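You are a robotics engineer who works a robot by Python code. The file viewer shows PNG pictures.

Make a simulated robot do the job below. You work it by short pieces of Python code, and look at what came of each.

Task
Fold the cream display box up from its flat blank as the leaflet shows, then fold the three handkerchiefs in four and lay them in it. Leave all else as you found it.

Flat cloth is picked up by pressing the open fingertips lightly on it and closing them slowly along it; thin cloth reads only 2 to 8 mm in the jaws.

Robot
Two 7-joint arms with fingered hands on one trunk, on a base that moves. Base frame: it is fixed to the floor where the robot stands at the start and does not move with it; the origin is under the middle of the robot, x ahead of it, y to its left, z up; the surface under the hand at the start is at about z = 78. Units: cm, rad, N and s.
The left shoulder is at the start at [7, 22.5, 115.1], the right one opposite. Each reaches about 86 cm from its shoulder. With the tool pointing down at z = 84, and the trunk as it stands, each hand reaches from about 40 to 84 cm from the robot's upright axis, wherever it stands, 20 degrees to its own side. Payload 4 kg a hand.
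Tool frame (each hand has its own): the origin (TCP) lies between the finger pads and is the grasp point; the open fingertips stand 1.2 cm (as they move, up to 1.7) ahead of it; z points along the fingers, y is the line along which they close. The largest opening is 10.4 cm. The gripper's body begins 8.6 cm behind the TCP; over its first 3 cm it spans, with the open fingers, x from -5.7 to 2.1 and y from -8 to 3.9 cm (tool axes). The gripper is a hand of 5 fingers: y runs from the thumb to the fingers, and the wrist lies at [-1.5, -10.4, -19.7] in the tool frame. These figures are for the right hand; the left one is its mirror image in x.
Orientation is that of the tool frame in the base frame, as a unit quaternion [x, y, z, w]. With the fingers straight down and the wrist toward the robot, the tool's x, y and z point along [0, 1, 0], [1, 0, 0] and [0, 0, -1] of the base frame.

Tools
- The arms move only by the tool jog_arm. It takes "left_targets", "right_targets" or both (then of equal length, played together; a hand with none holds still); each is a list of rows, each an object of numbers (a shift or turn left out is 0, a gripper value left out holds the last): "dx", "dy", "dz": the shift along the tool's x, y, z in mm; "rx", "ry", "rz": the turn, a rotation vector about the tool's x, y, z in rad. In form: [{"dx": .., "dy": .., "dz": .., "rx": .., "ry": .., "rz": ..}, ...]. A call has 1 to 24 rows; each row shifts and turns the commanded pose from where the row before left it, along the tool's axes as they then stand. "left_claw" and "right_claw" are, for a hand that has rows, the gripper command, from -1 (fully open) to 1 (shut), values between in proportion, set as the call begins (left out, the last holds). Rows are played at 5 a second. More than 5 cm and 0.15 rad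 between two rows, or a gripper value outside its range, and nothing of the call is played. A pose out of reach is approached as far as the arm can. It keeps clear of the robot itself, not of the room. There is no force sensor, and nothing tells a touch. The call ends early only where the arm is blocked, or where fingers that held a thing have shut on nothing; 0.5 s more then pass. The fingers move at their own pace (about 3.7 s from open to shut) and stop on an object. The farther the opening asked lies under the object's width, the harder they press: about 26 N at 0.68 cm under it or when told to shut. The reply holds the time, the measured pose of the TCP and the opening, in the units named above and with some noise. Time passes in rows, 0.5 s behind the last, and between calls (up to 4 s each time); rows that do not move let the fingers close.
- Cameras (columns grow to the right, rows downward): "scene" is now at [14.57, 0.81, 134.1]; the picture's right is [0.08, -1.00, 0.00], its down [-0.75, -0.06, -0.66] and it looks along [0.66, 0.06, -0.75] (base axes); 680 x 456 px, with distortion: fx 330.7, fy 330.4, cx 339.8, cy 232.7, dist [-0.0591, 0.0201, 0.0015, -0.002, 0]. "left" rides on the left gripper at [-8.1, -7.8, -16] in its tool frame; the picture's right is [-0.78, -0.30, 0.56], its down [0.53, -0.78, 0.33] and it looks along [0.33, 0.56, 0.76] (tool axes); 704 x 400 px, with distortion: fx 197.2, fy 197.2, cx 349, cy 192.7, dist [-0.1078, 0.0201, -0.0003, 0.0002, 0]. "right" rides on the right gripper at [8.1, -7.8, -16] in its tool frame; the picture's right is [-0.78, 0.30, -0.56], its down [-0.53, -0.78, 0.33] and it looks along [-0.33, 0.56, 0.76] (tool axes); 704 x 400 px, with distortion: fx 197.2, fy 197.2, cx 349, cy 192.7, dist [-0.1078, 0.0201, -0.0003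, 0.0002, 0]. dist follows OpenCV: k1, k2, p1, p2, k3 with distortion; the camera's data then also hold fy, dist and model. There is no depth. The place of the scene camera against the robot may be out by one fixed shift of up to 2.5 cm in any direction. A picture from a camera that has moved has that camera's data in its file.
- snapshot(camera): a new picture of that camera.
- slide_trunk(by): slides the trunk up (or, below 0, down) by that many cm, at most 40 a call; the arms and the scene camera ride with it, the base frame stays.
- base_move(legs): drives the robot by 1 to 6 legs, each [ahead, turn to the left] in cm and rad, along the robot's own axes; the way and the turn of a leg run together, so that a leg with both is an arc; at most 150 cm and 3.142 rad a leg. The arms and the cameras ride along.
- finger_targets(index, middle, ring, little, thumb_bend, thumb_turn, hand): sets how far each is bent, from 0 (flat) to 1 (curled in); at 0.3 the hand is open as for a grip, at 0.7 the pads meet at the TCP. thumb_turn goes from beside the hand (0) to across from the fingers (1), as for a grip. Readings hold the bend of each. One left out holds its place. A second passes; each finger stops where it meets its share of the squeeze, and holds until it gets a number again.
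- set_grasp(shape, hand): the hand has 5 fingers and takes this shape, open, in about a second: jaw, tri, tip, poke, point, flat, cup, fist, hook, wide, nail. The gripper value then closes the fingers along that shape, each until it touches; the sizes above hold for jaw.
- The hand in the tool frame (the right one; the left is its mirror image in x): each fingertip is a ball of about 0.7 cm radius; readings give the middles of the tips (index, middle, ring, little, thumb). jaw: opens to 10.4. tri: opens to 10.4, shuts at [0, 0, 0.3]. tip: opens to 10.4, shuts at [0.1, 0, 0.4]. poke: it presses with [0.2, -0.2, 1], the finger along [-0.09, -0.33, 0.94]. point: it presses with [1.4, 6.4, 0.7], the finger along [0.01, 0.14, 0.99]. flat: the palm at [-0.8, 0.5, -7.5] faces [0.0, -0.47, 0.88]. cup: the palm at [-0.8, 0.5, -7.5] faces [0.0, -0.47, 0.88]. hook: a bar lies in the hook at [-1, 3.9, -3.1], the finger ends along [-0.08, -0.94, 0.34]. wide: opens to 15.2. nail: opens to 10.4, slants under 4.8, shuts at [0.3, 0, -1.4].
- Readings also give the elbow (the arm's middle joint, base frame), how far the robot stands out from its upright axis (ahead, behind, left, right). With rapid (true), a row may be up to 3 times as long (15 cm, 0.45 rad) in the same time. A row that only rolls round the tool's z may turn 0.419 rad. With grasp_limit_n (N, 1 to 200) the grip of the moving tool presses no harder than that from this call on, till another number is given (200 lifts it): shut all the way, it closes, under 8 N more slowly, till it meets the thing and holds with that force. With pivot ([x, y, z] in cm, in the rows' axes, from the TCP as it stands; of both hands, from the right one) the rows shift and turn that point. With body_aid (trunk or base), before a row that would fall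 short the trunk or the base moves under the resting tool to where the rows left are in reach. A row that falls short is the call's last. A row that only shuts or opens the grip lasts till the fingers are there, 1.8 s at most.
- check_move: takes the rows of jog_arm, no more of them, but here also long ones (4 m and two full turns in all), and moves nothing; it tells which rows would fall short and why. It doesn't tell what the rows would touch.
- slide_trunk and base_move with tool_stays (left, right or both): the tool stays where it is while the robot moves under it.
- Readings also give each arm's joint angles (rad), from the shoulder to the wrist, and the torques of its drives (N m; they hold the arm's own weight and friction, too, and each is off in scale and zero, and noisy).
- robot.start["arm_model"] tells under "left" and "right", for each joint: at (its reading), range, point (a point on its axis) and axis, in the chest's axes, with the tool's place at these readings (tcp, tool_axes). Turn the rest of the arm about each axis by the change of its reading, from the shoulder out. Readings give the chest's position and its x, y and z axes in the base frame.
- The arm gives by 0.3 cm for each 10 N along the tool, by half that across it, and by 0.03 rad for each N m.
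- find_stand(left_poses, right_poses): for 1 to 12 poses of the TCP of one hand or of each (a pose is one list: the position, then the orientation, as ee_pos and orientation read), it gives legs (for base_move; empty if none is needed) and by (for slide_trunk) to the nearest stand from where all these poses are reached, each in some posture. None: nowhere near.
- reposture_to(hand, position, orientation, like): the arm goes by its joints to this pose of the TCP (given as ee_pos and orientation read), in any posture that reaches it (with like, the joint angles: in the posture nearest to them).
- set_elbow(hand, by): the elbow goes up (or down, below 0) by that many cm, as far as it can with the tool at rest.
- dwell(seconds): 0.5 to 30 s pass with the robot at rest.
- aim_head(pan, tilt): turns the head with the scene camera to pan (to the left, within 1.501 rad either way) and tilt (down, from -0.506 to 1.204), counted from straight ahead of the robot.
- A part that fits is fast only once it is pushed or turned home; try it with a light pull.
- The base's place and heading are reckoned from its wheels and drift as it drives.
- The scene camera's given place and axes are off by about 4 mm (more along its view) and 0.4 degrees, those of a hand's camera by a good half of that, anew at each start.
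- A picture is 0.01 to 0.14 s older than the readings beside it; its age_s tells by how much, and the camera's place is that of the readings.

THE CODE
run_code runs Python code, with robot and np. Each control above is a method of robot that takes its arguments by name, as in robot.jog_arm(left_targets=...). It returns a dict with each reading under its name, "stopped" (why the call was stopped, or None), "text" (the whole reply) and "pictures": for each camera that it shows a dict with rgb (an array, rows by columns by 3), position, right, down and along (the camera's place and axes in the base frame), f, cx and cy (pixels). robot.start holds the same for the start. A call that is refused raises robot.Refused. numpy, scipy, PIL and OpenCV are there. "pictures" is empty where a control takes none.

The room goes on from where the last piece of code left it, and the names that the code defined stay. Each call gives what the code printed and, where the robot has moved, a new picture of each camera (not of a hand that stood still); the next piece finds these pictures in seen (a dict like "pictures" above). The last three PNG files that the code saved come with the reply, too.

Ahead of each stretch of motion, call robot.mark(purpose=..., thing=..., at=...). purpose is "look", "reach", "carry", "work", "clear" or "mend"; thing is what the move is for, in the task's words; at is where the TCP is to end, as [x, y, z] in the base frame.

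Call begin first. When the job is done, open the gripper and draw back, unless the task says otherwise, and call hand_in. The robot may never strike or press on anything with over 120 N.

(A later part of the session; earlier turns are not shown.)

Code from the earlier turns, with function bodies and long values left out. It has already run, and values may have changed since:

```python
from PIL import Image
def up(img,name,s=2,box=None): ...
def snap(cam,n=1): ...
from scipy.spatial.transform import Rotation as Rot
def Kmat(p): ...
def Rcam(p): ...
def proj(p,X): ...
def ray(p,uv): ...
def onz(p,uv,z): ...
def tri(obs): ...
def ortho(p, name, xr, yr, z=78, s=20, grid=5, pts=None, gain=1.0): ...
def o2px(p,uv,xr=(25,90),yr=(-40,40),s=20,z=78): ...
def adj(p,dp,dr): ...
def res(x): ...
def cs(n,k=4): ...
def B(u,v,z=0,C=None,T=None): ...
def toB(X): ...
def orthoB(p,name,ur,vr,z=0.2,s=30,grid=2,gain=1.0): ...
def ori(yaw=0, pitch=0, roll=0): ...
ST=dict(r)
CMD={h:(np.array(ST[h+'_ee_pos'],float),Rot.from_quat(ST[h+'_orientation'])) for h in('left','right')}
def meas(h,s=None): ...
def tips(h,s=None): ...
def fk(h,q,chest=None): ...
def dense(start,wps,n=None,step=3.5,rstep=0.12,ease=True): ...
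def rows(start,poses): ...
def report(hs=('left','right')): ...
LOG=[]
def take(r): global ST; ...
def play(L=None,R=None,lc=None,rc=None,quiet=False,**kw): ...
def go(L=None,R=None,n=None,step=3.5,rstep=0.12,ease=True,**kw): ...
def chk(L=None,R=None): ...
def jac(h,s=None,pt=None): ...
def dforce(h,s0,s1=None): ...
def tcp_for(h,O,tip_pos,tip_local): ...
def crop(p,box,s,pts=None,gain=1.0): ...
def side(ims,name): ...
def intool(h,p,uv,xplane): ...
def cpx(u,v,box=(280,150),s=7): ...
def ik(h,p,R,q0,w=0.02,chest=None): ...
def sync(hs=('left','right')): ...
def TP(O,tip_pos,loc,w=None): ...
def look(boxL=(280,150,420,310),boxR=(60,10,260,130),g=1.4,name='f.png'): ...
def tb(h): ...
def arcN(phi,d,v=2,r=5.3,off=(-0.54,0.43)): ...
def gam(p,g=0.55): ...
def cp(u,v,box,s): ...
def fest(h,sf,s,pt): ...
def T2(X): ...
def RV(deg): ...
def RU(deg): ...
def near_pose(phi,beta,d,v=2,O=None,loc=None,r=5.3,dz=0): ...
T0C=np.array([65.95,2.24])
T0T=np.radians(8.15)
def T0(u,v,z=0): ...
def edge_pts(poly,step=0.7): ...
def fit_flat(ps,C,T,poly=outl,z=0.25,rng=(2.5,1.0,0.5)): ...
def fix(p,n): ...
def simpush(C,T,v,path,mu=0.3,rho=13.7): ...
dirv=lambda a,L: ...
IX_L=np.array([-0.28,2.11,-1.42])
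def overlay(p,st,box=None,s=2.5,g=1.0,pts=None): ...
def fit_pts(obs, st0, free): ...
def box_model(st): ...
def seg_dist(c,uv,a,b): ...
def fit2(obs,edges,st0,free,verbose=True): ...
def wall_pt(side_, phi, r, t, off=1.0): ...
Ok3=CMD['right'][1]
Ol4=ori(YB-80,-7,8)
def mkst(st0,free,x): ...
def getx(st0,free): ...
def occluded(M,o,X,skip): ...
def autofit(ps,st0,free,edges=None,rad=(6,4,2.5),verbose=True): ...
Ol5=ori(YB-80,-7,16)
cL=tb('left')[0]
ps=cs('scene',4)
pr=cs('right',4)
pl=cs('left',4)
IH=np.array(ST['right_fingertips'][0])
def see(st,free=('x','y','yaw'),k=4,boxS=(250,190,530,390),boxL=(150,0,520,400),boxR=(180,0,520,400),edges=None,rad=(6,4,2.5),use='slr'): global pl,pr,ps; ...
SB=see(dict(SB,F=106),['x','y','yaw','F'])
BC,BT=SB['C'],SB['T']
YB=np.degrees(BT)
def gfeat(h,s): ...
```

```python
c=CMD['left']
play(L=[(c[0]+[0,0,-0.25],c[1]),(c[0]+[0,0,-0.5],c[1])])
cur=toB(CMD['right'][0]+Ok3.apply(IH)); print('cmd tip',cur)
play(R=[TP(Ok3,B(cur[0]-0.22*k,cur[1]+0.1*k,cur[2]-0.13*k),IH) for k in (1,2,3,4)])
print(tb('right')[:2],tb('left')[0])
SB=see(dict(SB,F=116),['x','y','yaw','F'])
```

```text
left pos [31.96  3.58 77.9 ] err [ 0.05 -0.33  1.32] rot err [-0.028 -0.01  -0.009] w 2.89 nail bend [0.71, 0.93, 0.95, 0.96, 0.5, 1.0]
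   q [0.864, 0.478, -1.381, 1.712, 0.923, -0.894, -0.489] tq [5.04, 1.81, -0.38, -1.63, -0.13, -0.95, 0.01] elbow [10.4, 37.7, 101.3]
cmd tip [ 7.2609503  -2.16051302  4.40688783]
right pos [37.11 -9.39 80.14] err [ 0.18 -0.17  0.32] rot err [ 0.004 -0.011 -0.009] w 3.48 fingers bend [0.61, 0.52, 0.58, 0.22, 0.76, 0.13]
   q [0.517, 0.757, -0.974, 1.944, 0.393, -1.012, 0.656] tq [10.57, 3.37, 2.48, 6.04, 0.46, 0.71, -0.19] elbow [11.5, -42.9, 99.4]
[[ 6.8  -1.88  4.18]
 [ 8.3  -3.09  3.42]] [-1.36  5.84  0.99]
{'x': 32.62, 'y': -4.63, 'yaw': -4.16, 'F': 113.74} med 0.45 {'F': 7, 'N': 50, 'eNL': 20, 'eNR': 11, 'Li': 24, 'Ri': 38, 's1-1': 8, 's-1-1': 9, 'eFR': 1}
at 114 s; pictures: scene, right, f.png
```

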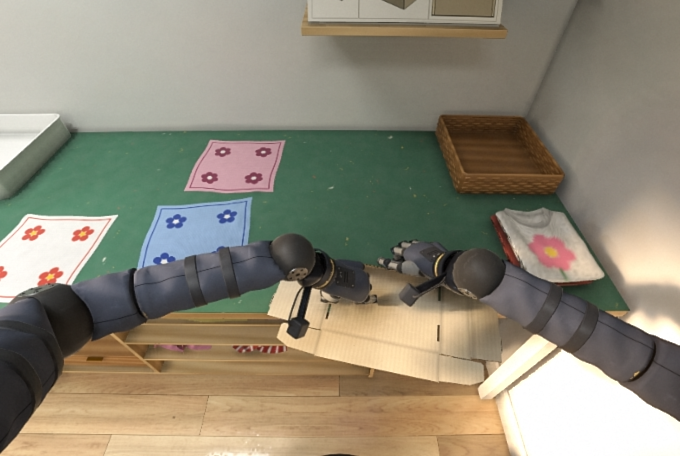

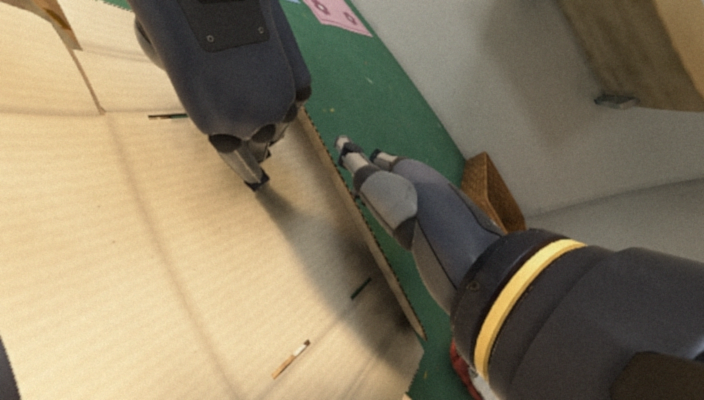

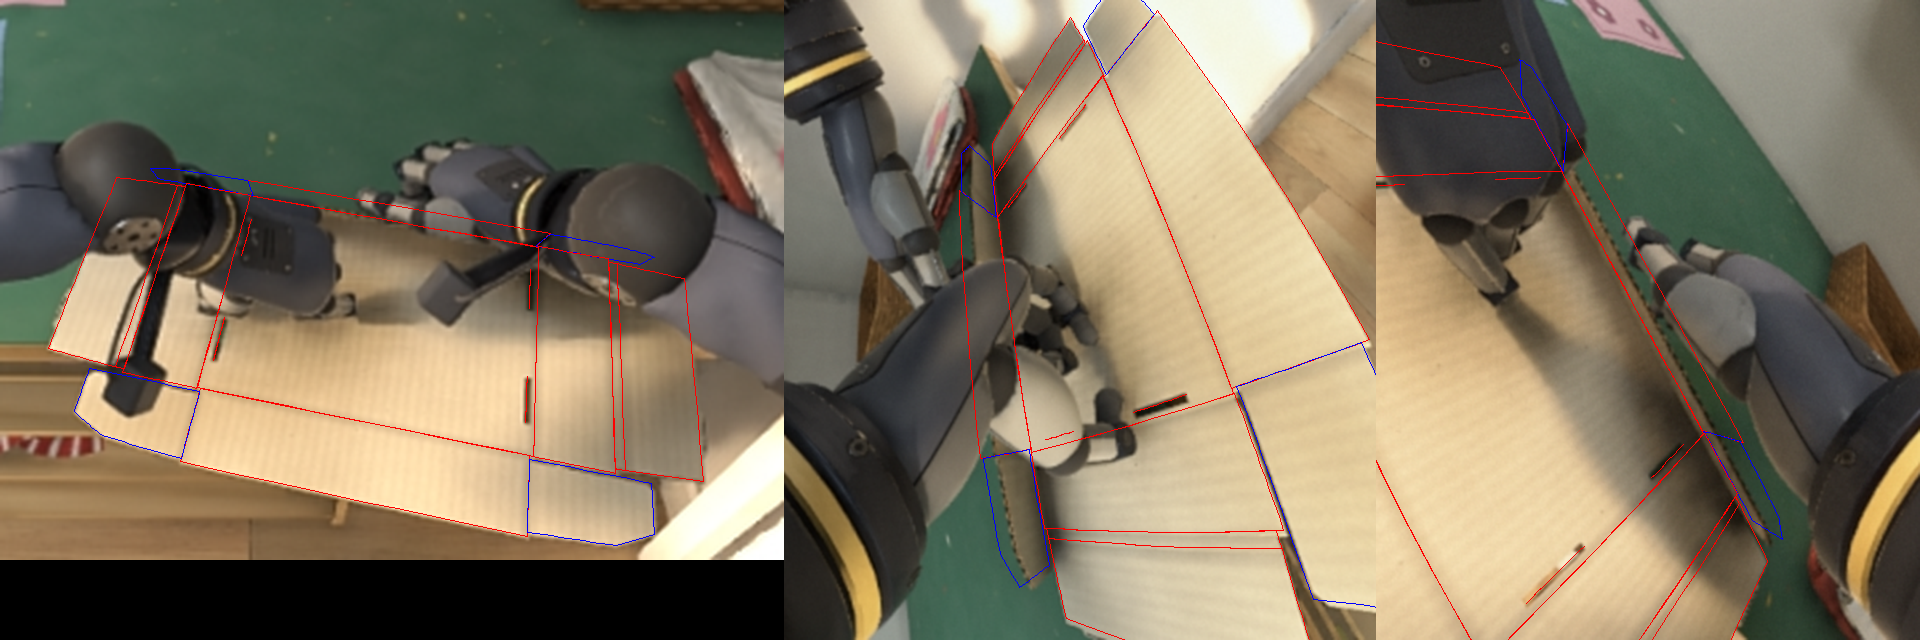

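```python
SB=autofit([ps,pl,pr],dict(SB,F=128),['F'])
play(R=[TP(Ok3,wall_pt('F',f,4.3,-1.9),IH) for f in (136,141,145,148)])
print(tb('right')[:2])
SB=see(dict(SB,F=144),['x','y','yaw','F']); Image.open('f.png').save('g.png')
play(R=[TP(Ok3,wall_pt('F',f,4.4,-2.1),IH) for f in (140,128,114,100,86,74,66)])
SB=see(dict(SB,F=90),['x','y','yaw','F'],rad=(10,6,4,2.5))
```

```text
{'F': 127.83} med 0.41 {'F': 20, 'N': 51, 'eNL': 20, 'eNR': 11, 'Li': 23, 'Ri': 38, 's1-1': 8, 's-1-1': 9, 'eFL': 9, 'eFR': 10}
right pos [36.19 -9.35 79.8 ] err [ 0.31 -0.06  0.47] rot err [ 0.006 -0.011 -0.006] w 3.46 fingers bend [0.6, 0.52, 0.58, 0.22, 0.76, 0.13]
   q [0.49, 0.764, -0.974, 1.967, 0.365, -1.011, 0.674] tq [8.2, 3.81, 1.24, 4.7, 0.8, 0.39, -0.3] elbow [10.9, -43.1, 99.2]
[[ 5.96 -1.8   3.83]
 [ 7.37 -3.11  3.08]]
{'x': 32.61, 'y': -4.61, 'yaw': -4.21, 'F': 140.31} med 0.45 {'F': 9, 'N': 56, 'eNL': 21, 'eNR': 11, 'Li': 27, 'Ri': 41, 's1-1': 9, 's-1-1': 9, 'eFL': 2, 'eFR': 2}
right pos [41.75 -9.98 79.84] err [ 0.08 -0.07  0.03] rot err [ 0.002 -0.005  0.001] w 3.51 fingers bend [0.64, 0.52, 0.58, 0.22, 0.76, 0.13]
   q [0.611, 0.728, -0.988, 1.78, 0.506, -0.939, 0.555] tq [15.06, 4.83, 6.12, 4.23, -0.61, 0.79, -0.06] elbow [13.7, -41.8, 100.1]
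{'x': 32.63, 'y': -4.62, 'yaw': -4.17, 'F': 75.2} med 0.44 {'F': 49, 'N': 48, 'eFL': 26, 'eFR': 21, 'eNL': 21, 'eNR': 11, 'Li': 23, 'Ri': 51, 's1-1': 6, 's-11': 9, 's-1-1': 6, 's11': 1}
at 118 s; pictures: scene, right, g.png, f.png
```

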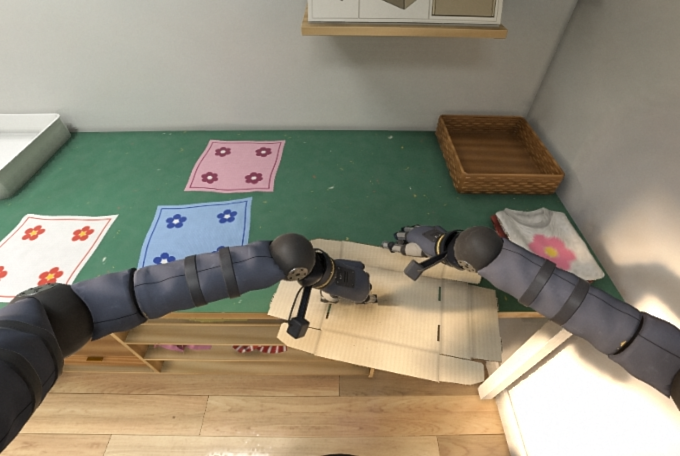

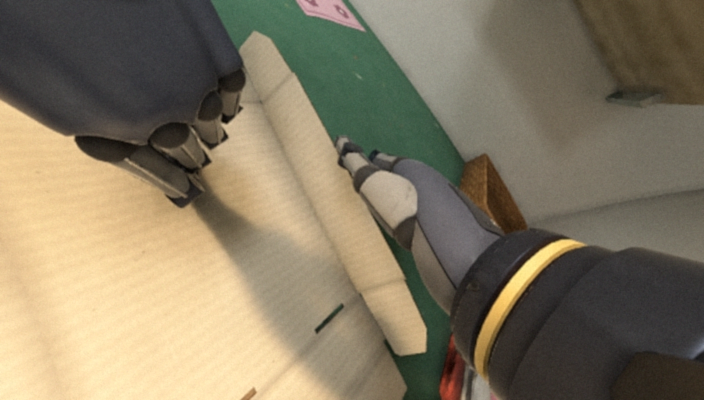

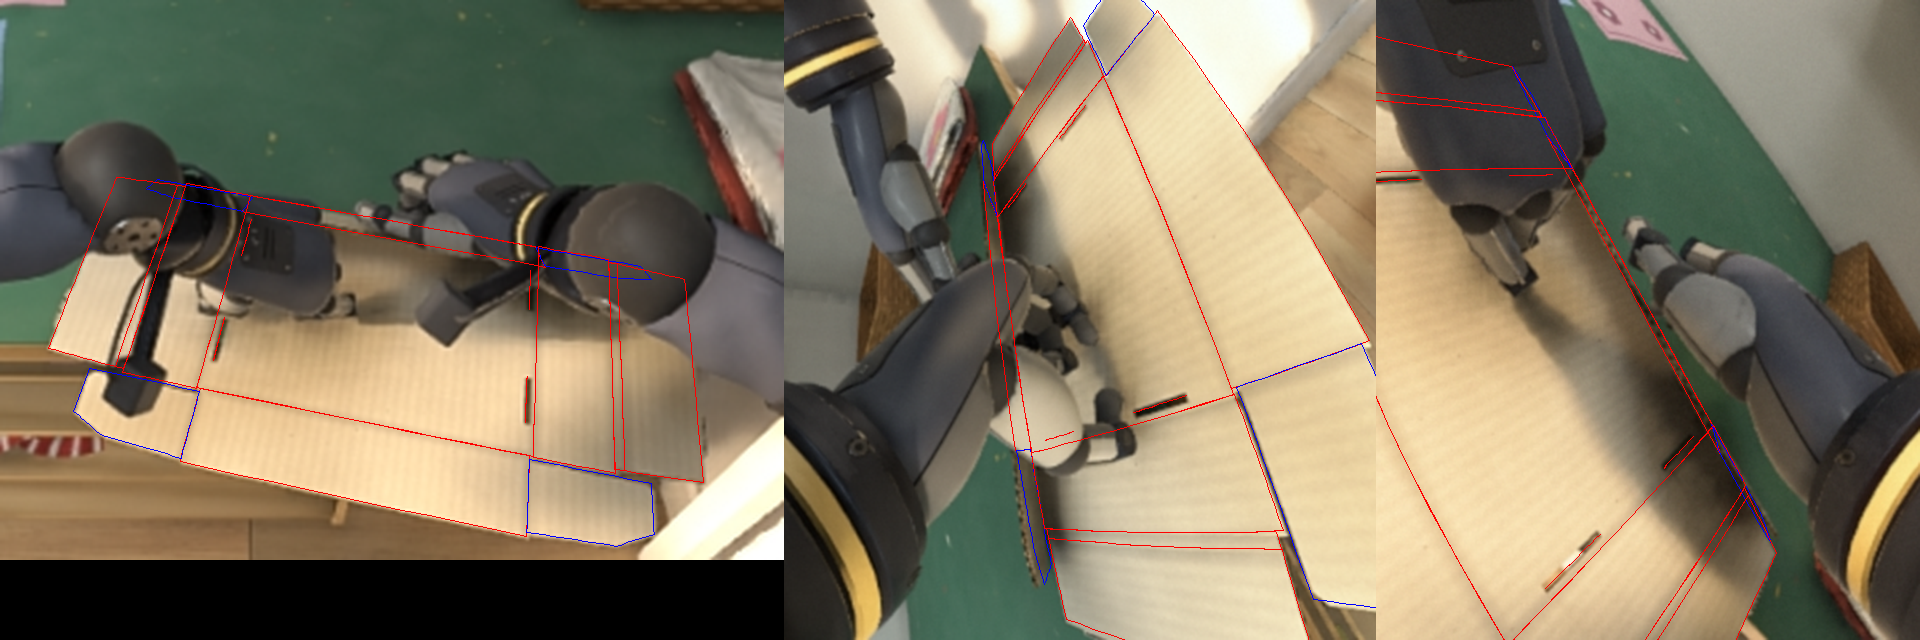

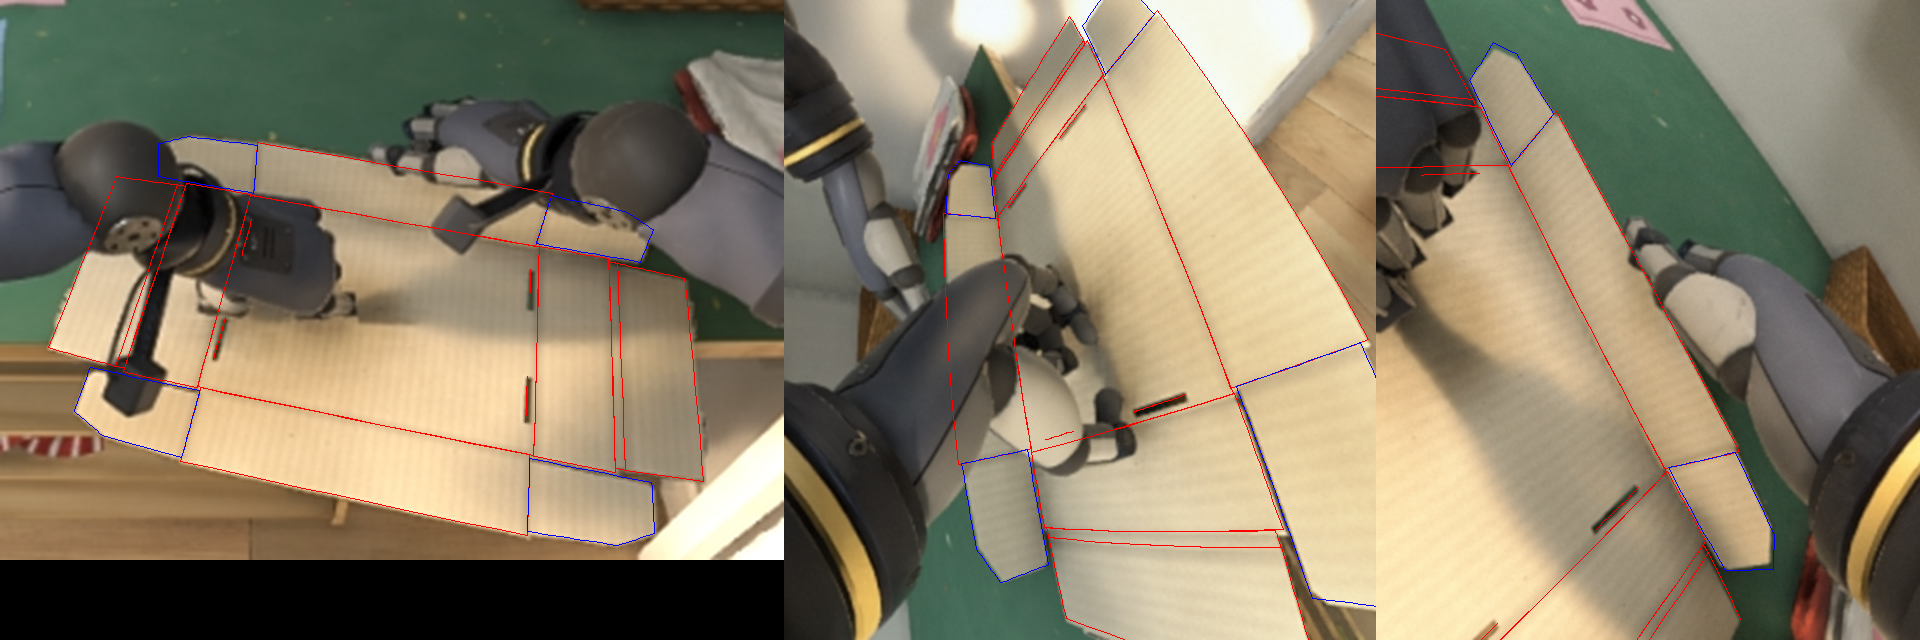

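```python
MH=np.array([-0.96,3.69,-0.95])
seq=[TP(Ok3,wall_pt('F',f,4.35,-2.3),IH) for f in (76,90,104,118,131,141)]
seq+=[TP(Ok3,wall_pt('F',147,3.7,-3.8,1.0),MH),TP(Ok3,wall_pt('F',153,4.1,-4.0,0.8),MH),TP(Ok3,wall_pt('F',158,4.3,-4.0,0.65),MH)]
print([toB(s_[0]+Ok3.apply(MH)).round(1) for s_ in seq[-4:]])
play(R=seq); print(tb('right'))
SBa=see(dict(SB,F=156),['F']); Image.open('f.png').save('g.png')
play(R=[seq[-3]]+[TP(Ok3,wall_pt('F',f,4.5,-2.3),IH) for f in (135,118,100,84,72)])
SB=see(dict(SB,F=88),['x','y','yaw','F'],rad=(8,5,3,2.5))
```

```text
[array([ 7.4, -3.4,  3. ]), array([ 5.9, -3.8,  3.1]), array([ 5.2, -4. ,  2.8]), array([ 4.7, -4. ,  2.5])]
right pos [ 34.49 -10.19  80.  ] err [ 1.03 -0.12  0.75] rot err [ 0.011 -0.023 -0.02 ] w 3.4 fingers bend [0.51, 0.51, 0.58, 0.22, 0.76, 0.13]
   q [0.44, 0.806, -0.963, 2.039, 0.314, -1.014, 0.723] tq [-0.31, 4.82, -5.66, 5.61, 3.14, -0.47, -0.54] elbow [9.6, -44.4, 99.4]
[[ 5.   -2.49  4.06]
 [ 5.85 -4.23  3.43]
 [ 6.21 -6.01  3.9 ]
 [ 9.86 -5.98  4.96]
 [ 3.06  1.35  6.48]]
{'F': 160.82} med 0.39 {'F': 12, 'N': 61, 'eNL': 21, 'eNR': 11, 'Li': 29, 'Ri': 42, 's1-1': 9, 's-1-1': 9, 'eFL': 4, 'eFR': 2}
right pos [ 41.33 -10.15  80.18] err [ 0.04 -0.06  0.01] rot err [ 0.    -0.004  0.001] w 3.51 fingers bend [0.64, 0.52, 0.58, 0.22, 0.76, 0.13]
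   q [0.607, 0.738, -0.984, 1.803, 0.51, -0.949, 0.56] tq [14.65, 6.39, 6.14, 4.14, -0.66, 0.84, -0.1] elbow [13.5, -42.1, 100.3]
{'x': 32.62, 'y': -4.63, 'yaw': -4.2, 'F': 79.62} med 0.42 {'F': 50, 'N': 49, 'eFL': 27, 'eFR': 27, 'eNL': 19, 'eNR': 11, 'Li': 23, 'Ri': 50, 's1-1': 6, 's-11': 9, 's-1-1': 7}
at 121 s; pictures: scene, right, g.png, f.png
```

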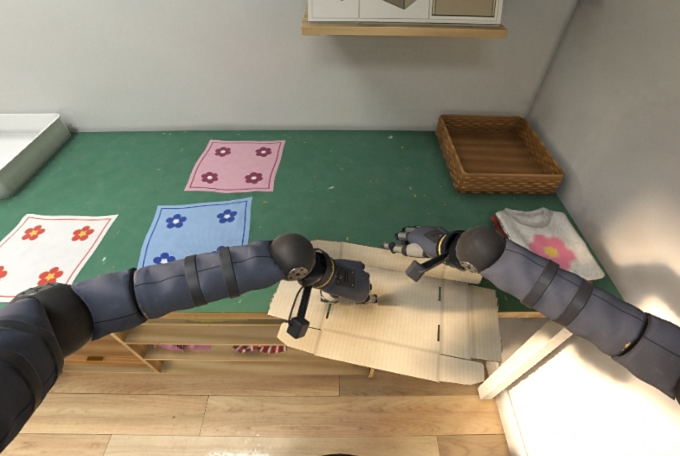

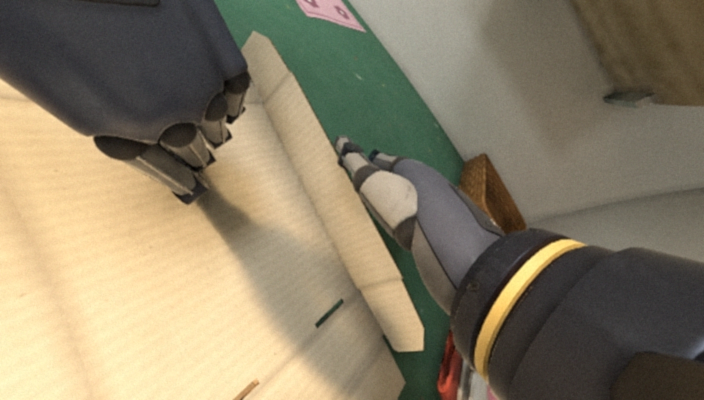

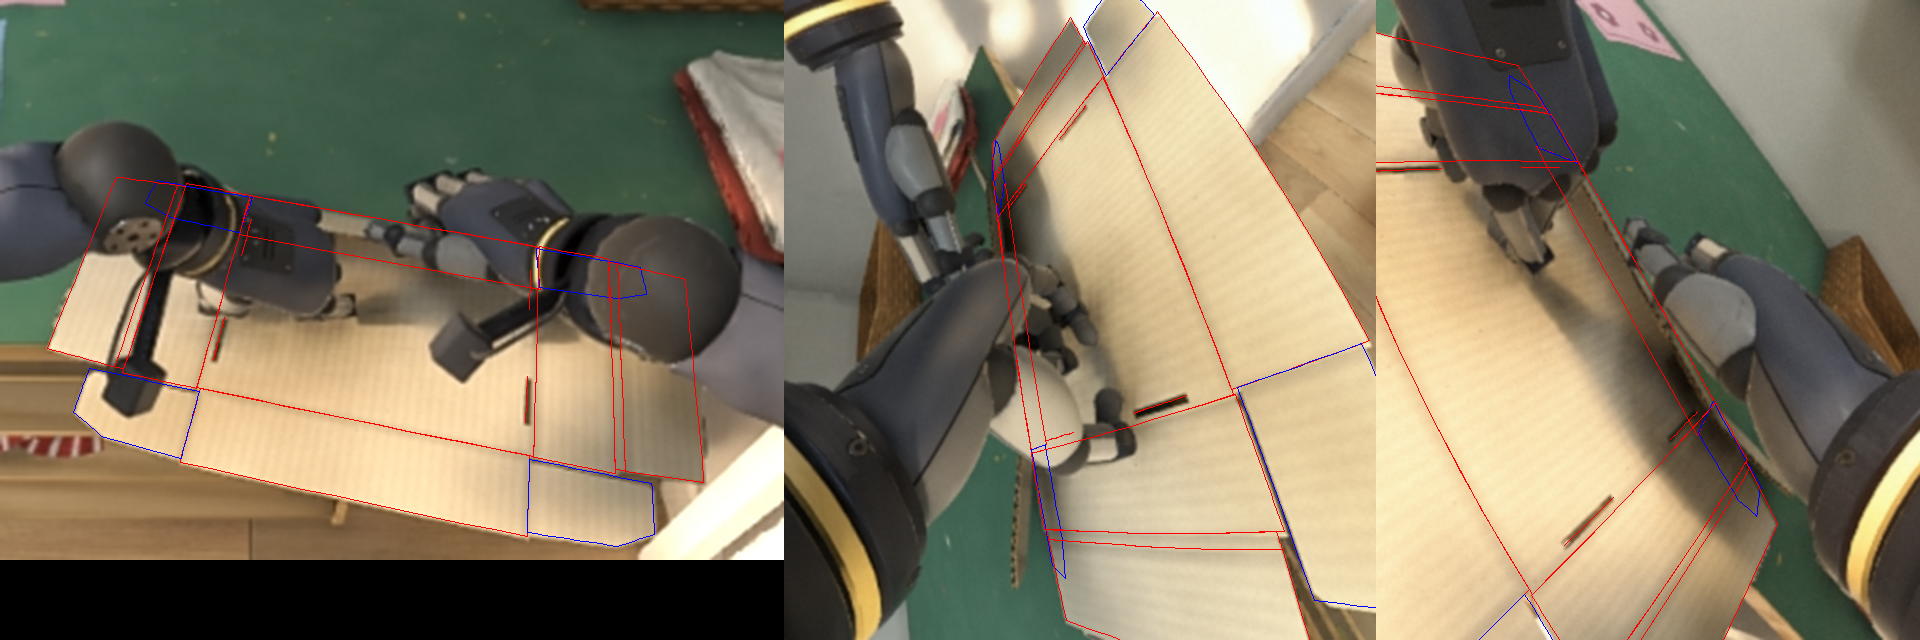

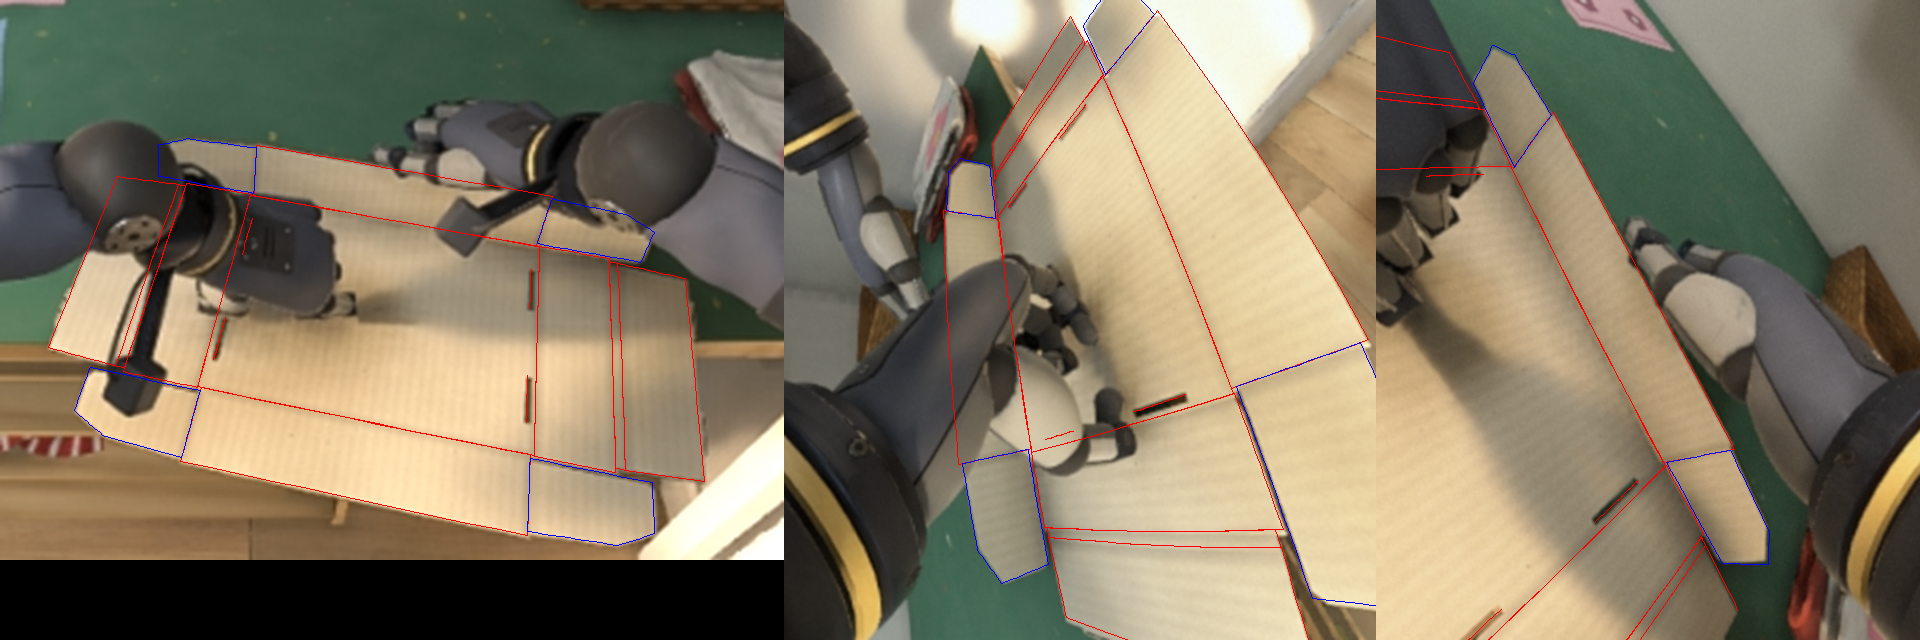

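```python
BC,BT=SB['C'],SB['T']; YB=np.degrees(BT)
TH_R=np.array([0.19,-2.13,-1.5]); IX_R=np.array([0.28,2.11,-1.42])
O30=ori(YB+14,30)
wp=[TP(O30,B(-16.0,-9,-0.95),TH_R),TP(O30,B(-12.9,-9,-0.95),TH_R)]
print(chk(R=wp)['text']); print(ik('right',Rot.from_euler('z',0).apply(wp[0][0]),O30,np.array(ST['right_joint angles'])))
robot.mark(purpose="reach",thing="near long wall of the box",at=wp[1][0].tolist())
c=CMD['right'][0]
go(R=[(c+[0.8,-0.5,3.5],Ok3),(B(4,-9,7.5),ori(YB+28,8)),(B(-8,-9,6.5),ori(YB+20,18))])
take(robot.set_grasp(shape='nail',hand='right'))
go(R=[TP(O30,B(-16.5,-9,4.0),TH_R)],rc=0.45,n=14)
print(ST['right_fingertips'],tb('right'))
```

```text
every row is in reach
right fingertips at the last pose, as now bent (base frame): [[23.3, -11.3, 79.9], [24.6, -13.0, 79.5], [24.1, -14.9, 79.7], [26.8, -16.6, 81.8], [23.0, -7.3, 82.9]]
(array([-0.06,  0.84, -1.3 ,  2.19, -1.06, -1.26,  1.68]), 0.0, array([ -2.5, -46.6,  97.2]), array([  0.2, -16.9,  88.7]))
right pos [ 24.   -13.11  84.48] err [ 0.02 -0.09 -0.02] rot err [ 0.001 -0.007 -0.002] w 3.51 fingers bend [0.64, 0.52, 0.58, 0.22, 0.76, 0.13]
   q [0.0, 0.939, -0.909, 2.456, -0.354, -1.168, 1.199] tq [6.7, 8.68, 3.21, 5.47, -1.01, 0.55, -0.21] elbow [0.0, -48.7, 99.9]
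right pos [ 18.11 -12.16  81.71] err [ 0.02 -0.01 -0.06] rot err [-0.003  0.001  0.003] w 2.97 nail bend [0.71, 0.93, 0.95, 0.96, 0.5, 1.0]
   q [-0.279, 0.82, -1.044, 2.356, -1.044, -1.18, 1.47] tq [2.09, 5.61, 0.44, 6.02, -1.32, 0.17, -0.09] elbow [-7.1, -46.9, 97.5]
[[0.2, 2.16, -1.41], [-0.84, -0.39, -4.74], [-2.51, -0.79, -5.53], [-3.58, -0.88, -6.21], [0.25, -2.18, -1.35]] [[-12.84  -8.08   6.01]
 [-16.34 -10.04   7.63]
 [-16.65 -11.83   8.11]
 [-16.79 -12.97   8.66]
 [-16.46  -8.95   3.79]]
at 128 s; pictures: scene, right
```

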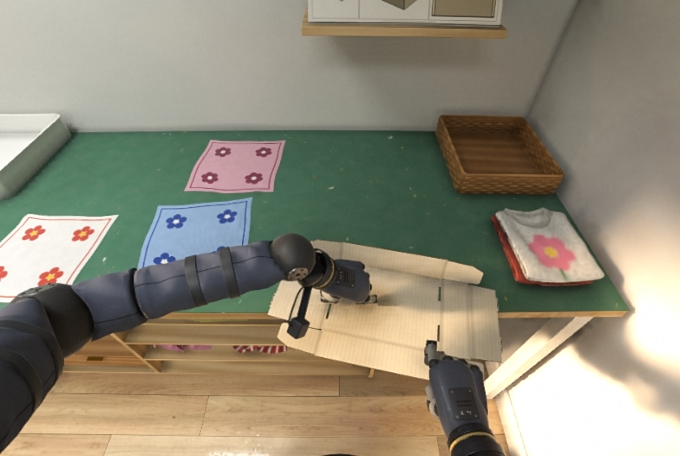

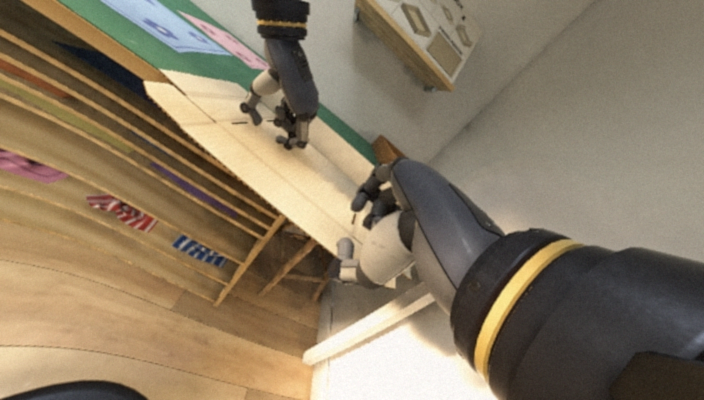

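```python
TH_R=np.array([0.25,-2.18,-1.38])
for rho in (10,13):
  for L_ in (4.5,5.5):
    C2,T2_,v2=simpush(BC,BT+np.pi,9,[-dirv(4,L_)],0.4,rho); e=(C2-T0C)@[np.cos(T0T),np.sin(T0T)]
    print(rho,L_,C2,T2_-180,v2,'edge at u',-36.1-e)
go(R=[TP(O30,B(-15.6,-9,-0.8),TH_R),TP(O30,B(-12.0,-9,-0.85),TH_R,2)])
cL=tb('left')[0]
go(L=[TP(Ol5,B(cL[0],6,1.6),IX_L),TP(ori(YB-75,-7,5),B(2,6,3.0),IX_L)],n=6,quiet=True)
tp=B(-11.7,-9,-0.85)+np.r_[-dirv(4,4.8),0]
robot.mark(purpose="carry",thing="box blank, back onto the table",at=TP(O30,tp,TH_R)[0].tolist())
go(R=[TP(O30,tp,TH_R)],step=0.9)
SB=see(dict(C=np.array([35.8,-4.6]),T=np.radians(5.5),F=80),['x','y','yaw'],rad=(10,6,4,2.5))
```

```text
10 4.5 [36.15 -3.29] 2.1999999999999886 8.47 edge at u -5.8170092205866695
10 5.5 [36.93 -2.94] 3.5999999999999943 8.44 edge at u -6.638749269033102
13 4.5 [36.44 -3.28] 0.30000000000001137 8.94 edge at u -6.105497965113777
13 5.5 [37.27 -2.95] 1.4000000000000057 8.94 edge at u -6.9738977268860936
right pos [ 22.58 -12.55  76.93] err [ 0.01 -0.01 -0.11] rot err [-0.002  0.003  0.004] w 2.97 nail bend [0.7, 0.93, 0.95, 0.96, 0.5, 1.0]
   q [-0.183, 0.791, -1.005, 2.161, -0.983, -1.059, 1.56] tq [4.42, 7.17, 1.77, 5.75, -1.19, 0.24, -0.25] elbow [-5.0, -45.9, 96.4]
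right pos [ 27.74 -12.31  76.96] err [ 0.08 -0.09 -0.08] rot err [-0.003  0.003  0.003] w 2.94 nail bend [0.7, 0.93, 0.95, 0.96, 0.5, 1.0]
   q [-0.065, 0.768, -0.97, 2.101, -0.843, -1.009, 1.508] tq [5.24, 7.22, 2.25, 6.4, -1.26, 0.11, -0.12] elbow [-2.2, -45.0, 95.8]
{'x': 36.51, 'y': -3.54, 'yaw': 3.03} med 0.48 {'F': 38, 'N': 65, 'eFL': 24, 'eFR': 24, 'eNL': 22, 'eNR': 15, 'Li': 54, 'Ri': 52, 's1-1': 9, 's-11': 6, 's-1-1': 6, 's11': 3}
at 133 s; pictures: scene, right, left, f.png
```

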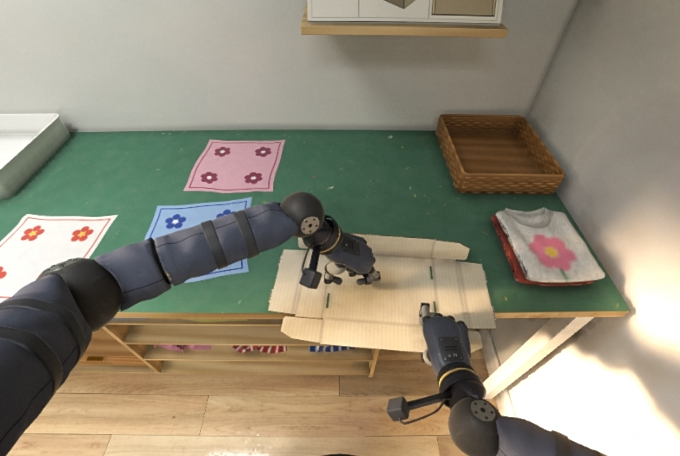

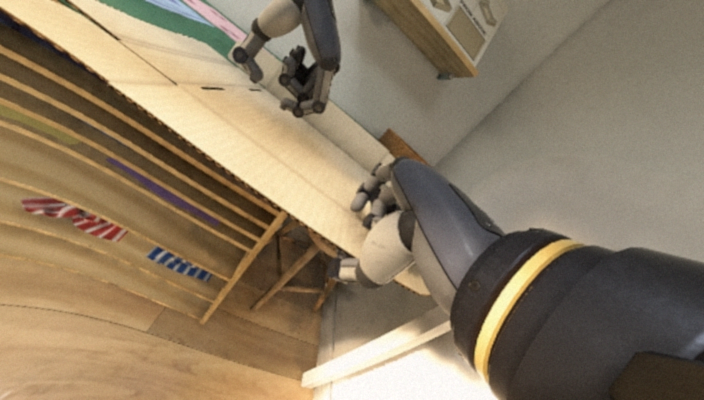

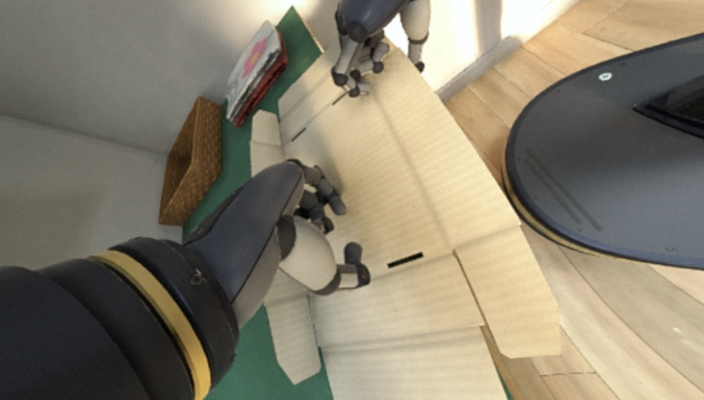

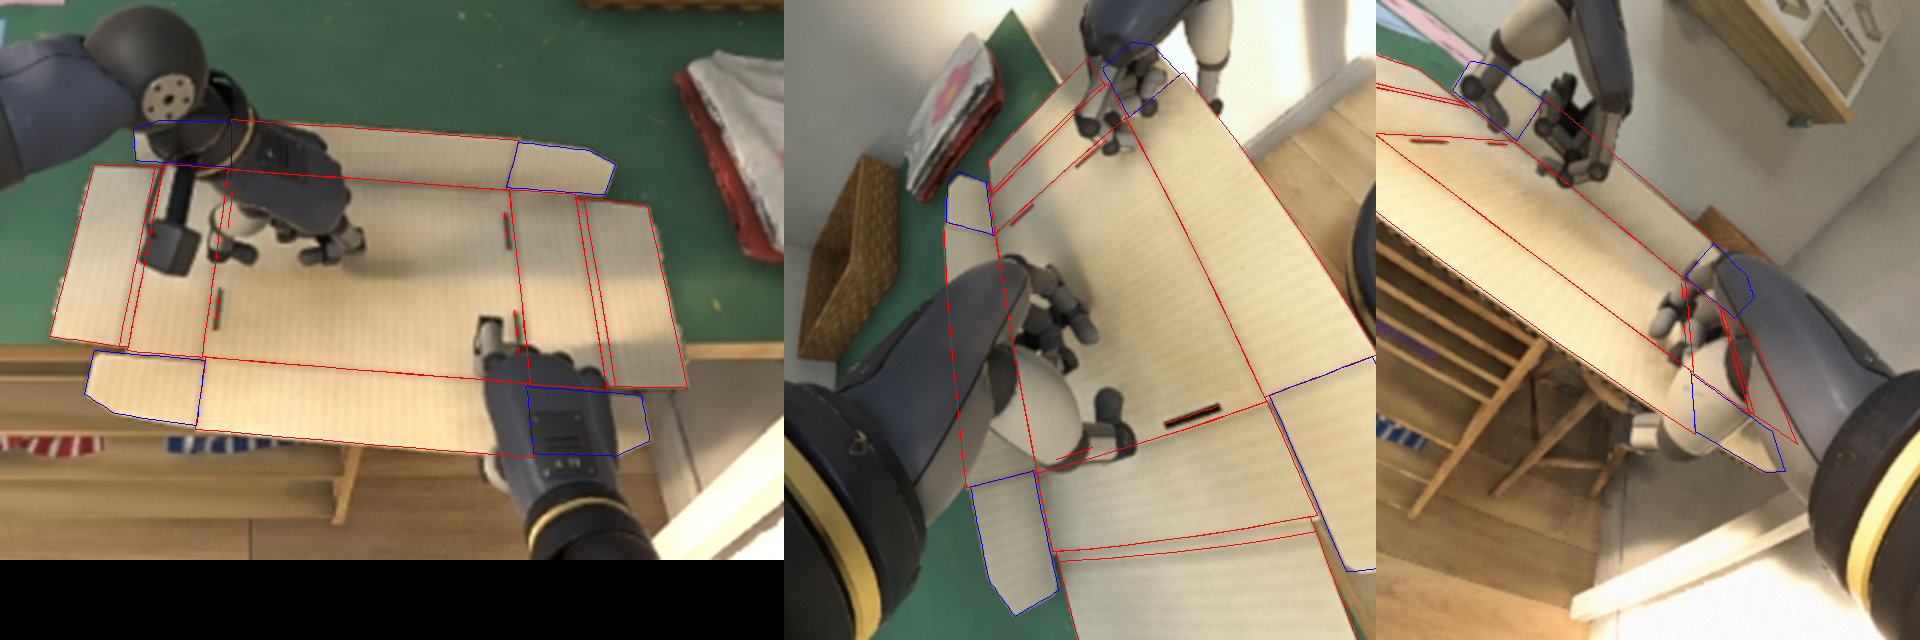

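```python
BC,BT=SB['C'],SB['T']; YB=np.degrees(BT)
print(tb('right')[[0,4]],'table edge',toB(T0(-36.1,20)).round(2),toB(T0(-36.1,-20)).round(2))
Ol6=ori(YB-80,-8,4)
On_=lambda p: ori(YB+10,p)
robot.mark(purpose="work",thing="near long wall, fold up and crease",at=TP(On_(10),wall_pt('N',150,4.3,-3.5),TH_R)[0].tolist())
go(L=[TP(Ol6,B(1,5.2,1.6),IX_L),TP(Ol6,B(1,5.2,-0.4),IX_L,2.5)],R=[TP(On_(30),B(-12.5,-7,-0.87),TH_R),TP(On_(30),B(-12.6,-3.5,-0.85),TH_R)],n=7)
arc=[(3,30),(9,29),(17,26),(27,22),(38,18),(50,14),(62,11),(74,10),(86,10),(97,10),(107,10),(115,10)]
play(R=[TP(On_(p),wall_pt('N',f,4.25,-3.5),TH_R) for f,p in arc])
print(tb('right')[[0,4]])
SB=see(dict(SB,N=106),['x','y','yaw','N'],rad=(8,5,3))
```

```text
[[ -8.08  -7.94   1.26]
 [-11.9   -8.42  -0.88]] table edge [-8.04 20.92  0.  ] [ -4.47 -18.92   0.  ]
left pos [37.27  3.64 77.82] err [ 0.18 -0.37  1.31] rot err [-0.025 -0.011 -0.003] w 2.73 nail bend [0.71, 0.93, 0.95, 0.96, 0.5, 1.0]
   q [0.951, 0.328, -1.319, 1.354, 1.23, -0.983, -0.613] tq [6.37, 2.11, -0.25, -0.55, -0.76, -0.85, -0.11] elbow [14.0, 33.4, 102.6]
right pos [26.68 -7.36 77.04] err [-0.    0.01 -0.  ] rot err [0.006 0.    0.002] w 2.94 nail bend [0.7, 0.93, 0.95, 0.96, 0.5, 1.0]
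   q [-0.037, 0.651, -1.014, 2.072, -0.853, -1.009, 1.421] tq [6.44, 4.51, 2.15, 6.04, -1.18, 0.35, -0.14] elbow [-2.1, -41.9, 93.5]
right pos [31.3  -7.01 81.72] err [-0.23  0.13  0.16] rot err [ 0.003 -0.005  0.005] w 2.94 nail bend [0.7, 0.93, 0.95, 0.96, 0.5, 1.0]
   q [0.271, 0.616, -0.902, 2.161, -0.07, -1.304, 0.986] tq [13.57, 3.95, 5.79, 5.0, -1.92, 0.88, -0.15] elbow [6.3, -39.8, 94.2]
[[-3.58 -2.66  5.49]
 [-7.74 -3.32  4.91]]
{'x': 36.63, 'y': -3.59, 'yaw': 3.72, 'N': 107.61} med 0.48 {'F': 38, 'N': 63, 'eFL': 24, 'eFR': 22, 'eNL': 28, 'eNR': 17, 'Li': 56, 'Ri': 26, 's1-1': 4, 's-11': 2, 's-1-1': 2, 's11': 3}
at 139 s; pictures: scene, right, left, f.png
```

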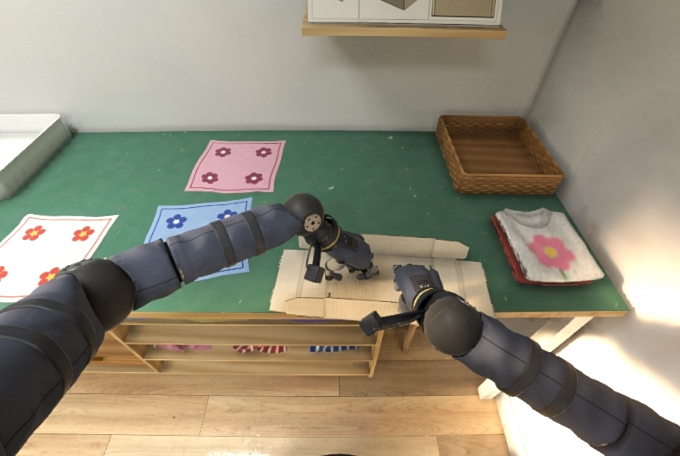

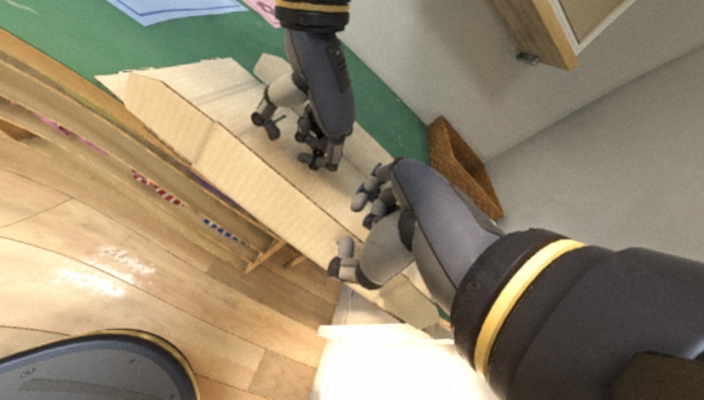

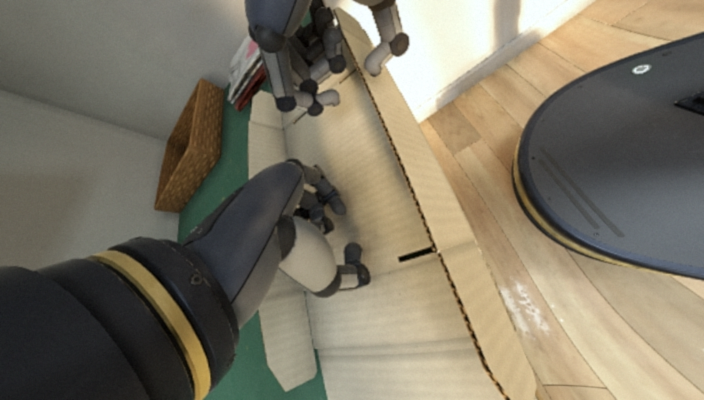

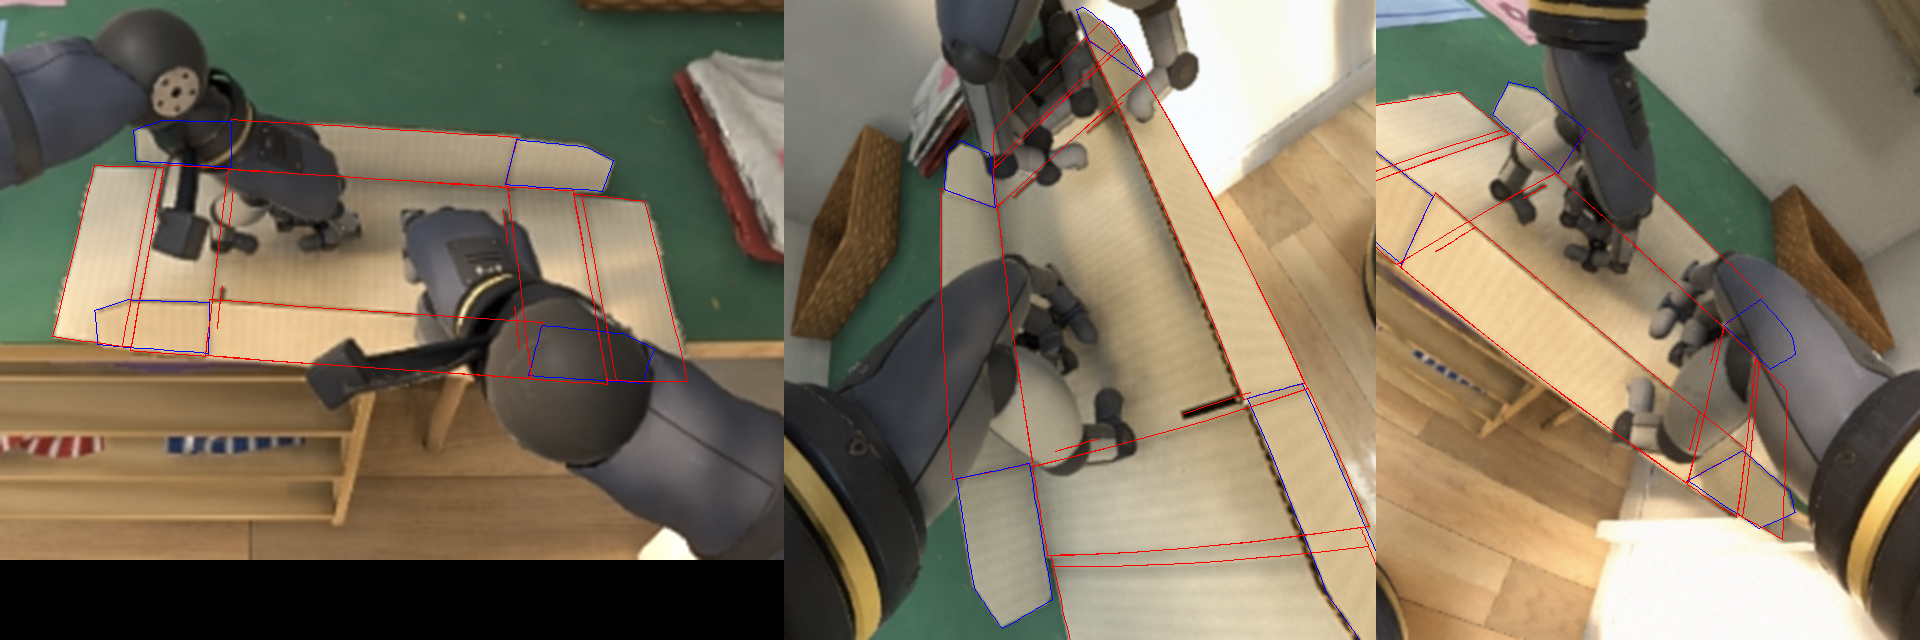

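```python
BC,BT=SB['C'],SB['T']; YB=np.degrees(BT)
Oc=CMD['right'][1]
play(R=[TP(Oc,wall_pt('N',f,4.1,-3.4),TH_R) for f in (124,133,141,148,153,156)])
print(tb('right')[[0,4]])
SBa=see(dict(SB,N=140),['x','y','yaw','N'],rad=(5,3)); Image.open('f.png').save('g.png')
play(R=[TP(Oc,wall_pt('N',f,4.3,-3.6),TH_R) for f in (146,130,112,95,80,68)],quiet=True)
SB=see(dict(SBa,N=80),['x','y','yaw','N','F'],rad=(8,5,3))
```

```text
right pos [33.62 -6.78 80.68] err [-0.51  0.24  0.81] rot err [ 0.007 -0.006  0.008] w 3.02 nail bend [0.7, 0.93, 0.95, 0.96, 0.5, 1.0]
   q [0.314, 0.602, -0.906, 2.066, -0.038, -1.239, 0.981] tq [12.63, 5.72, 6.0, 0.04, -2.27, 0.52, -0.27] elbow [7.4, -39.3, 94.4]
[[-1.4  -2.48  4.46]
 [-5.76 -3.18  3.84]]
{'x': 36.54, 'y': -3.6, 'yaw': 3.64, 'N': 140.9} med 0.4 {'F': 37, 'N': 62, 'eFL': 23, 'eFR': 16, 'eNL': 22, 'Li': 53, 'Ri': 28, 'eNR': 8, 's11': 3}
{'x': 36.53, 'y': -3.59, 'yaw': 3.71, 'N': 72.04, 'F': 77.12} med 0.35 {'F': 39, 'N': 49, 'eFL': 23, 'eFR': 22, 'eNL': 24, 'eNR': 15, 'Li': 51, 'Ri': 38, 's1-1': 8, 's-11': 6, 's-1-1': 1, 's11': 2}
at 142 s; pictures: scene, right, g.png, f.png
```

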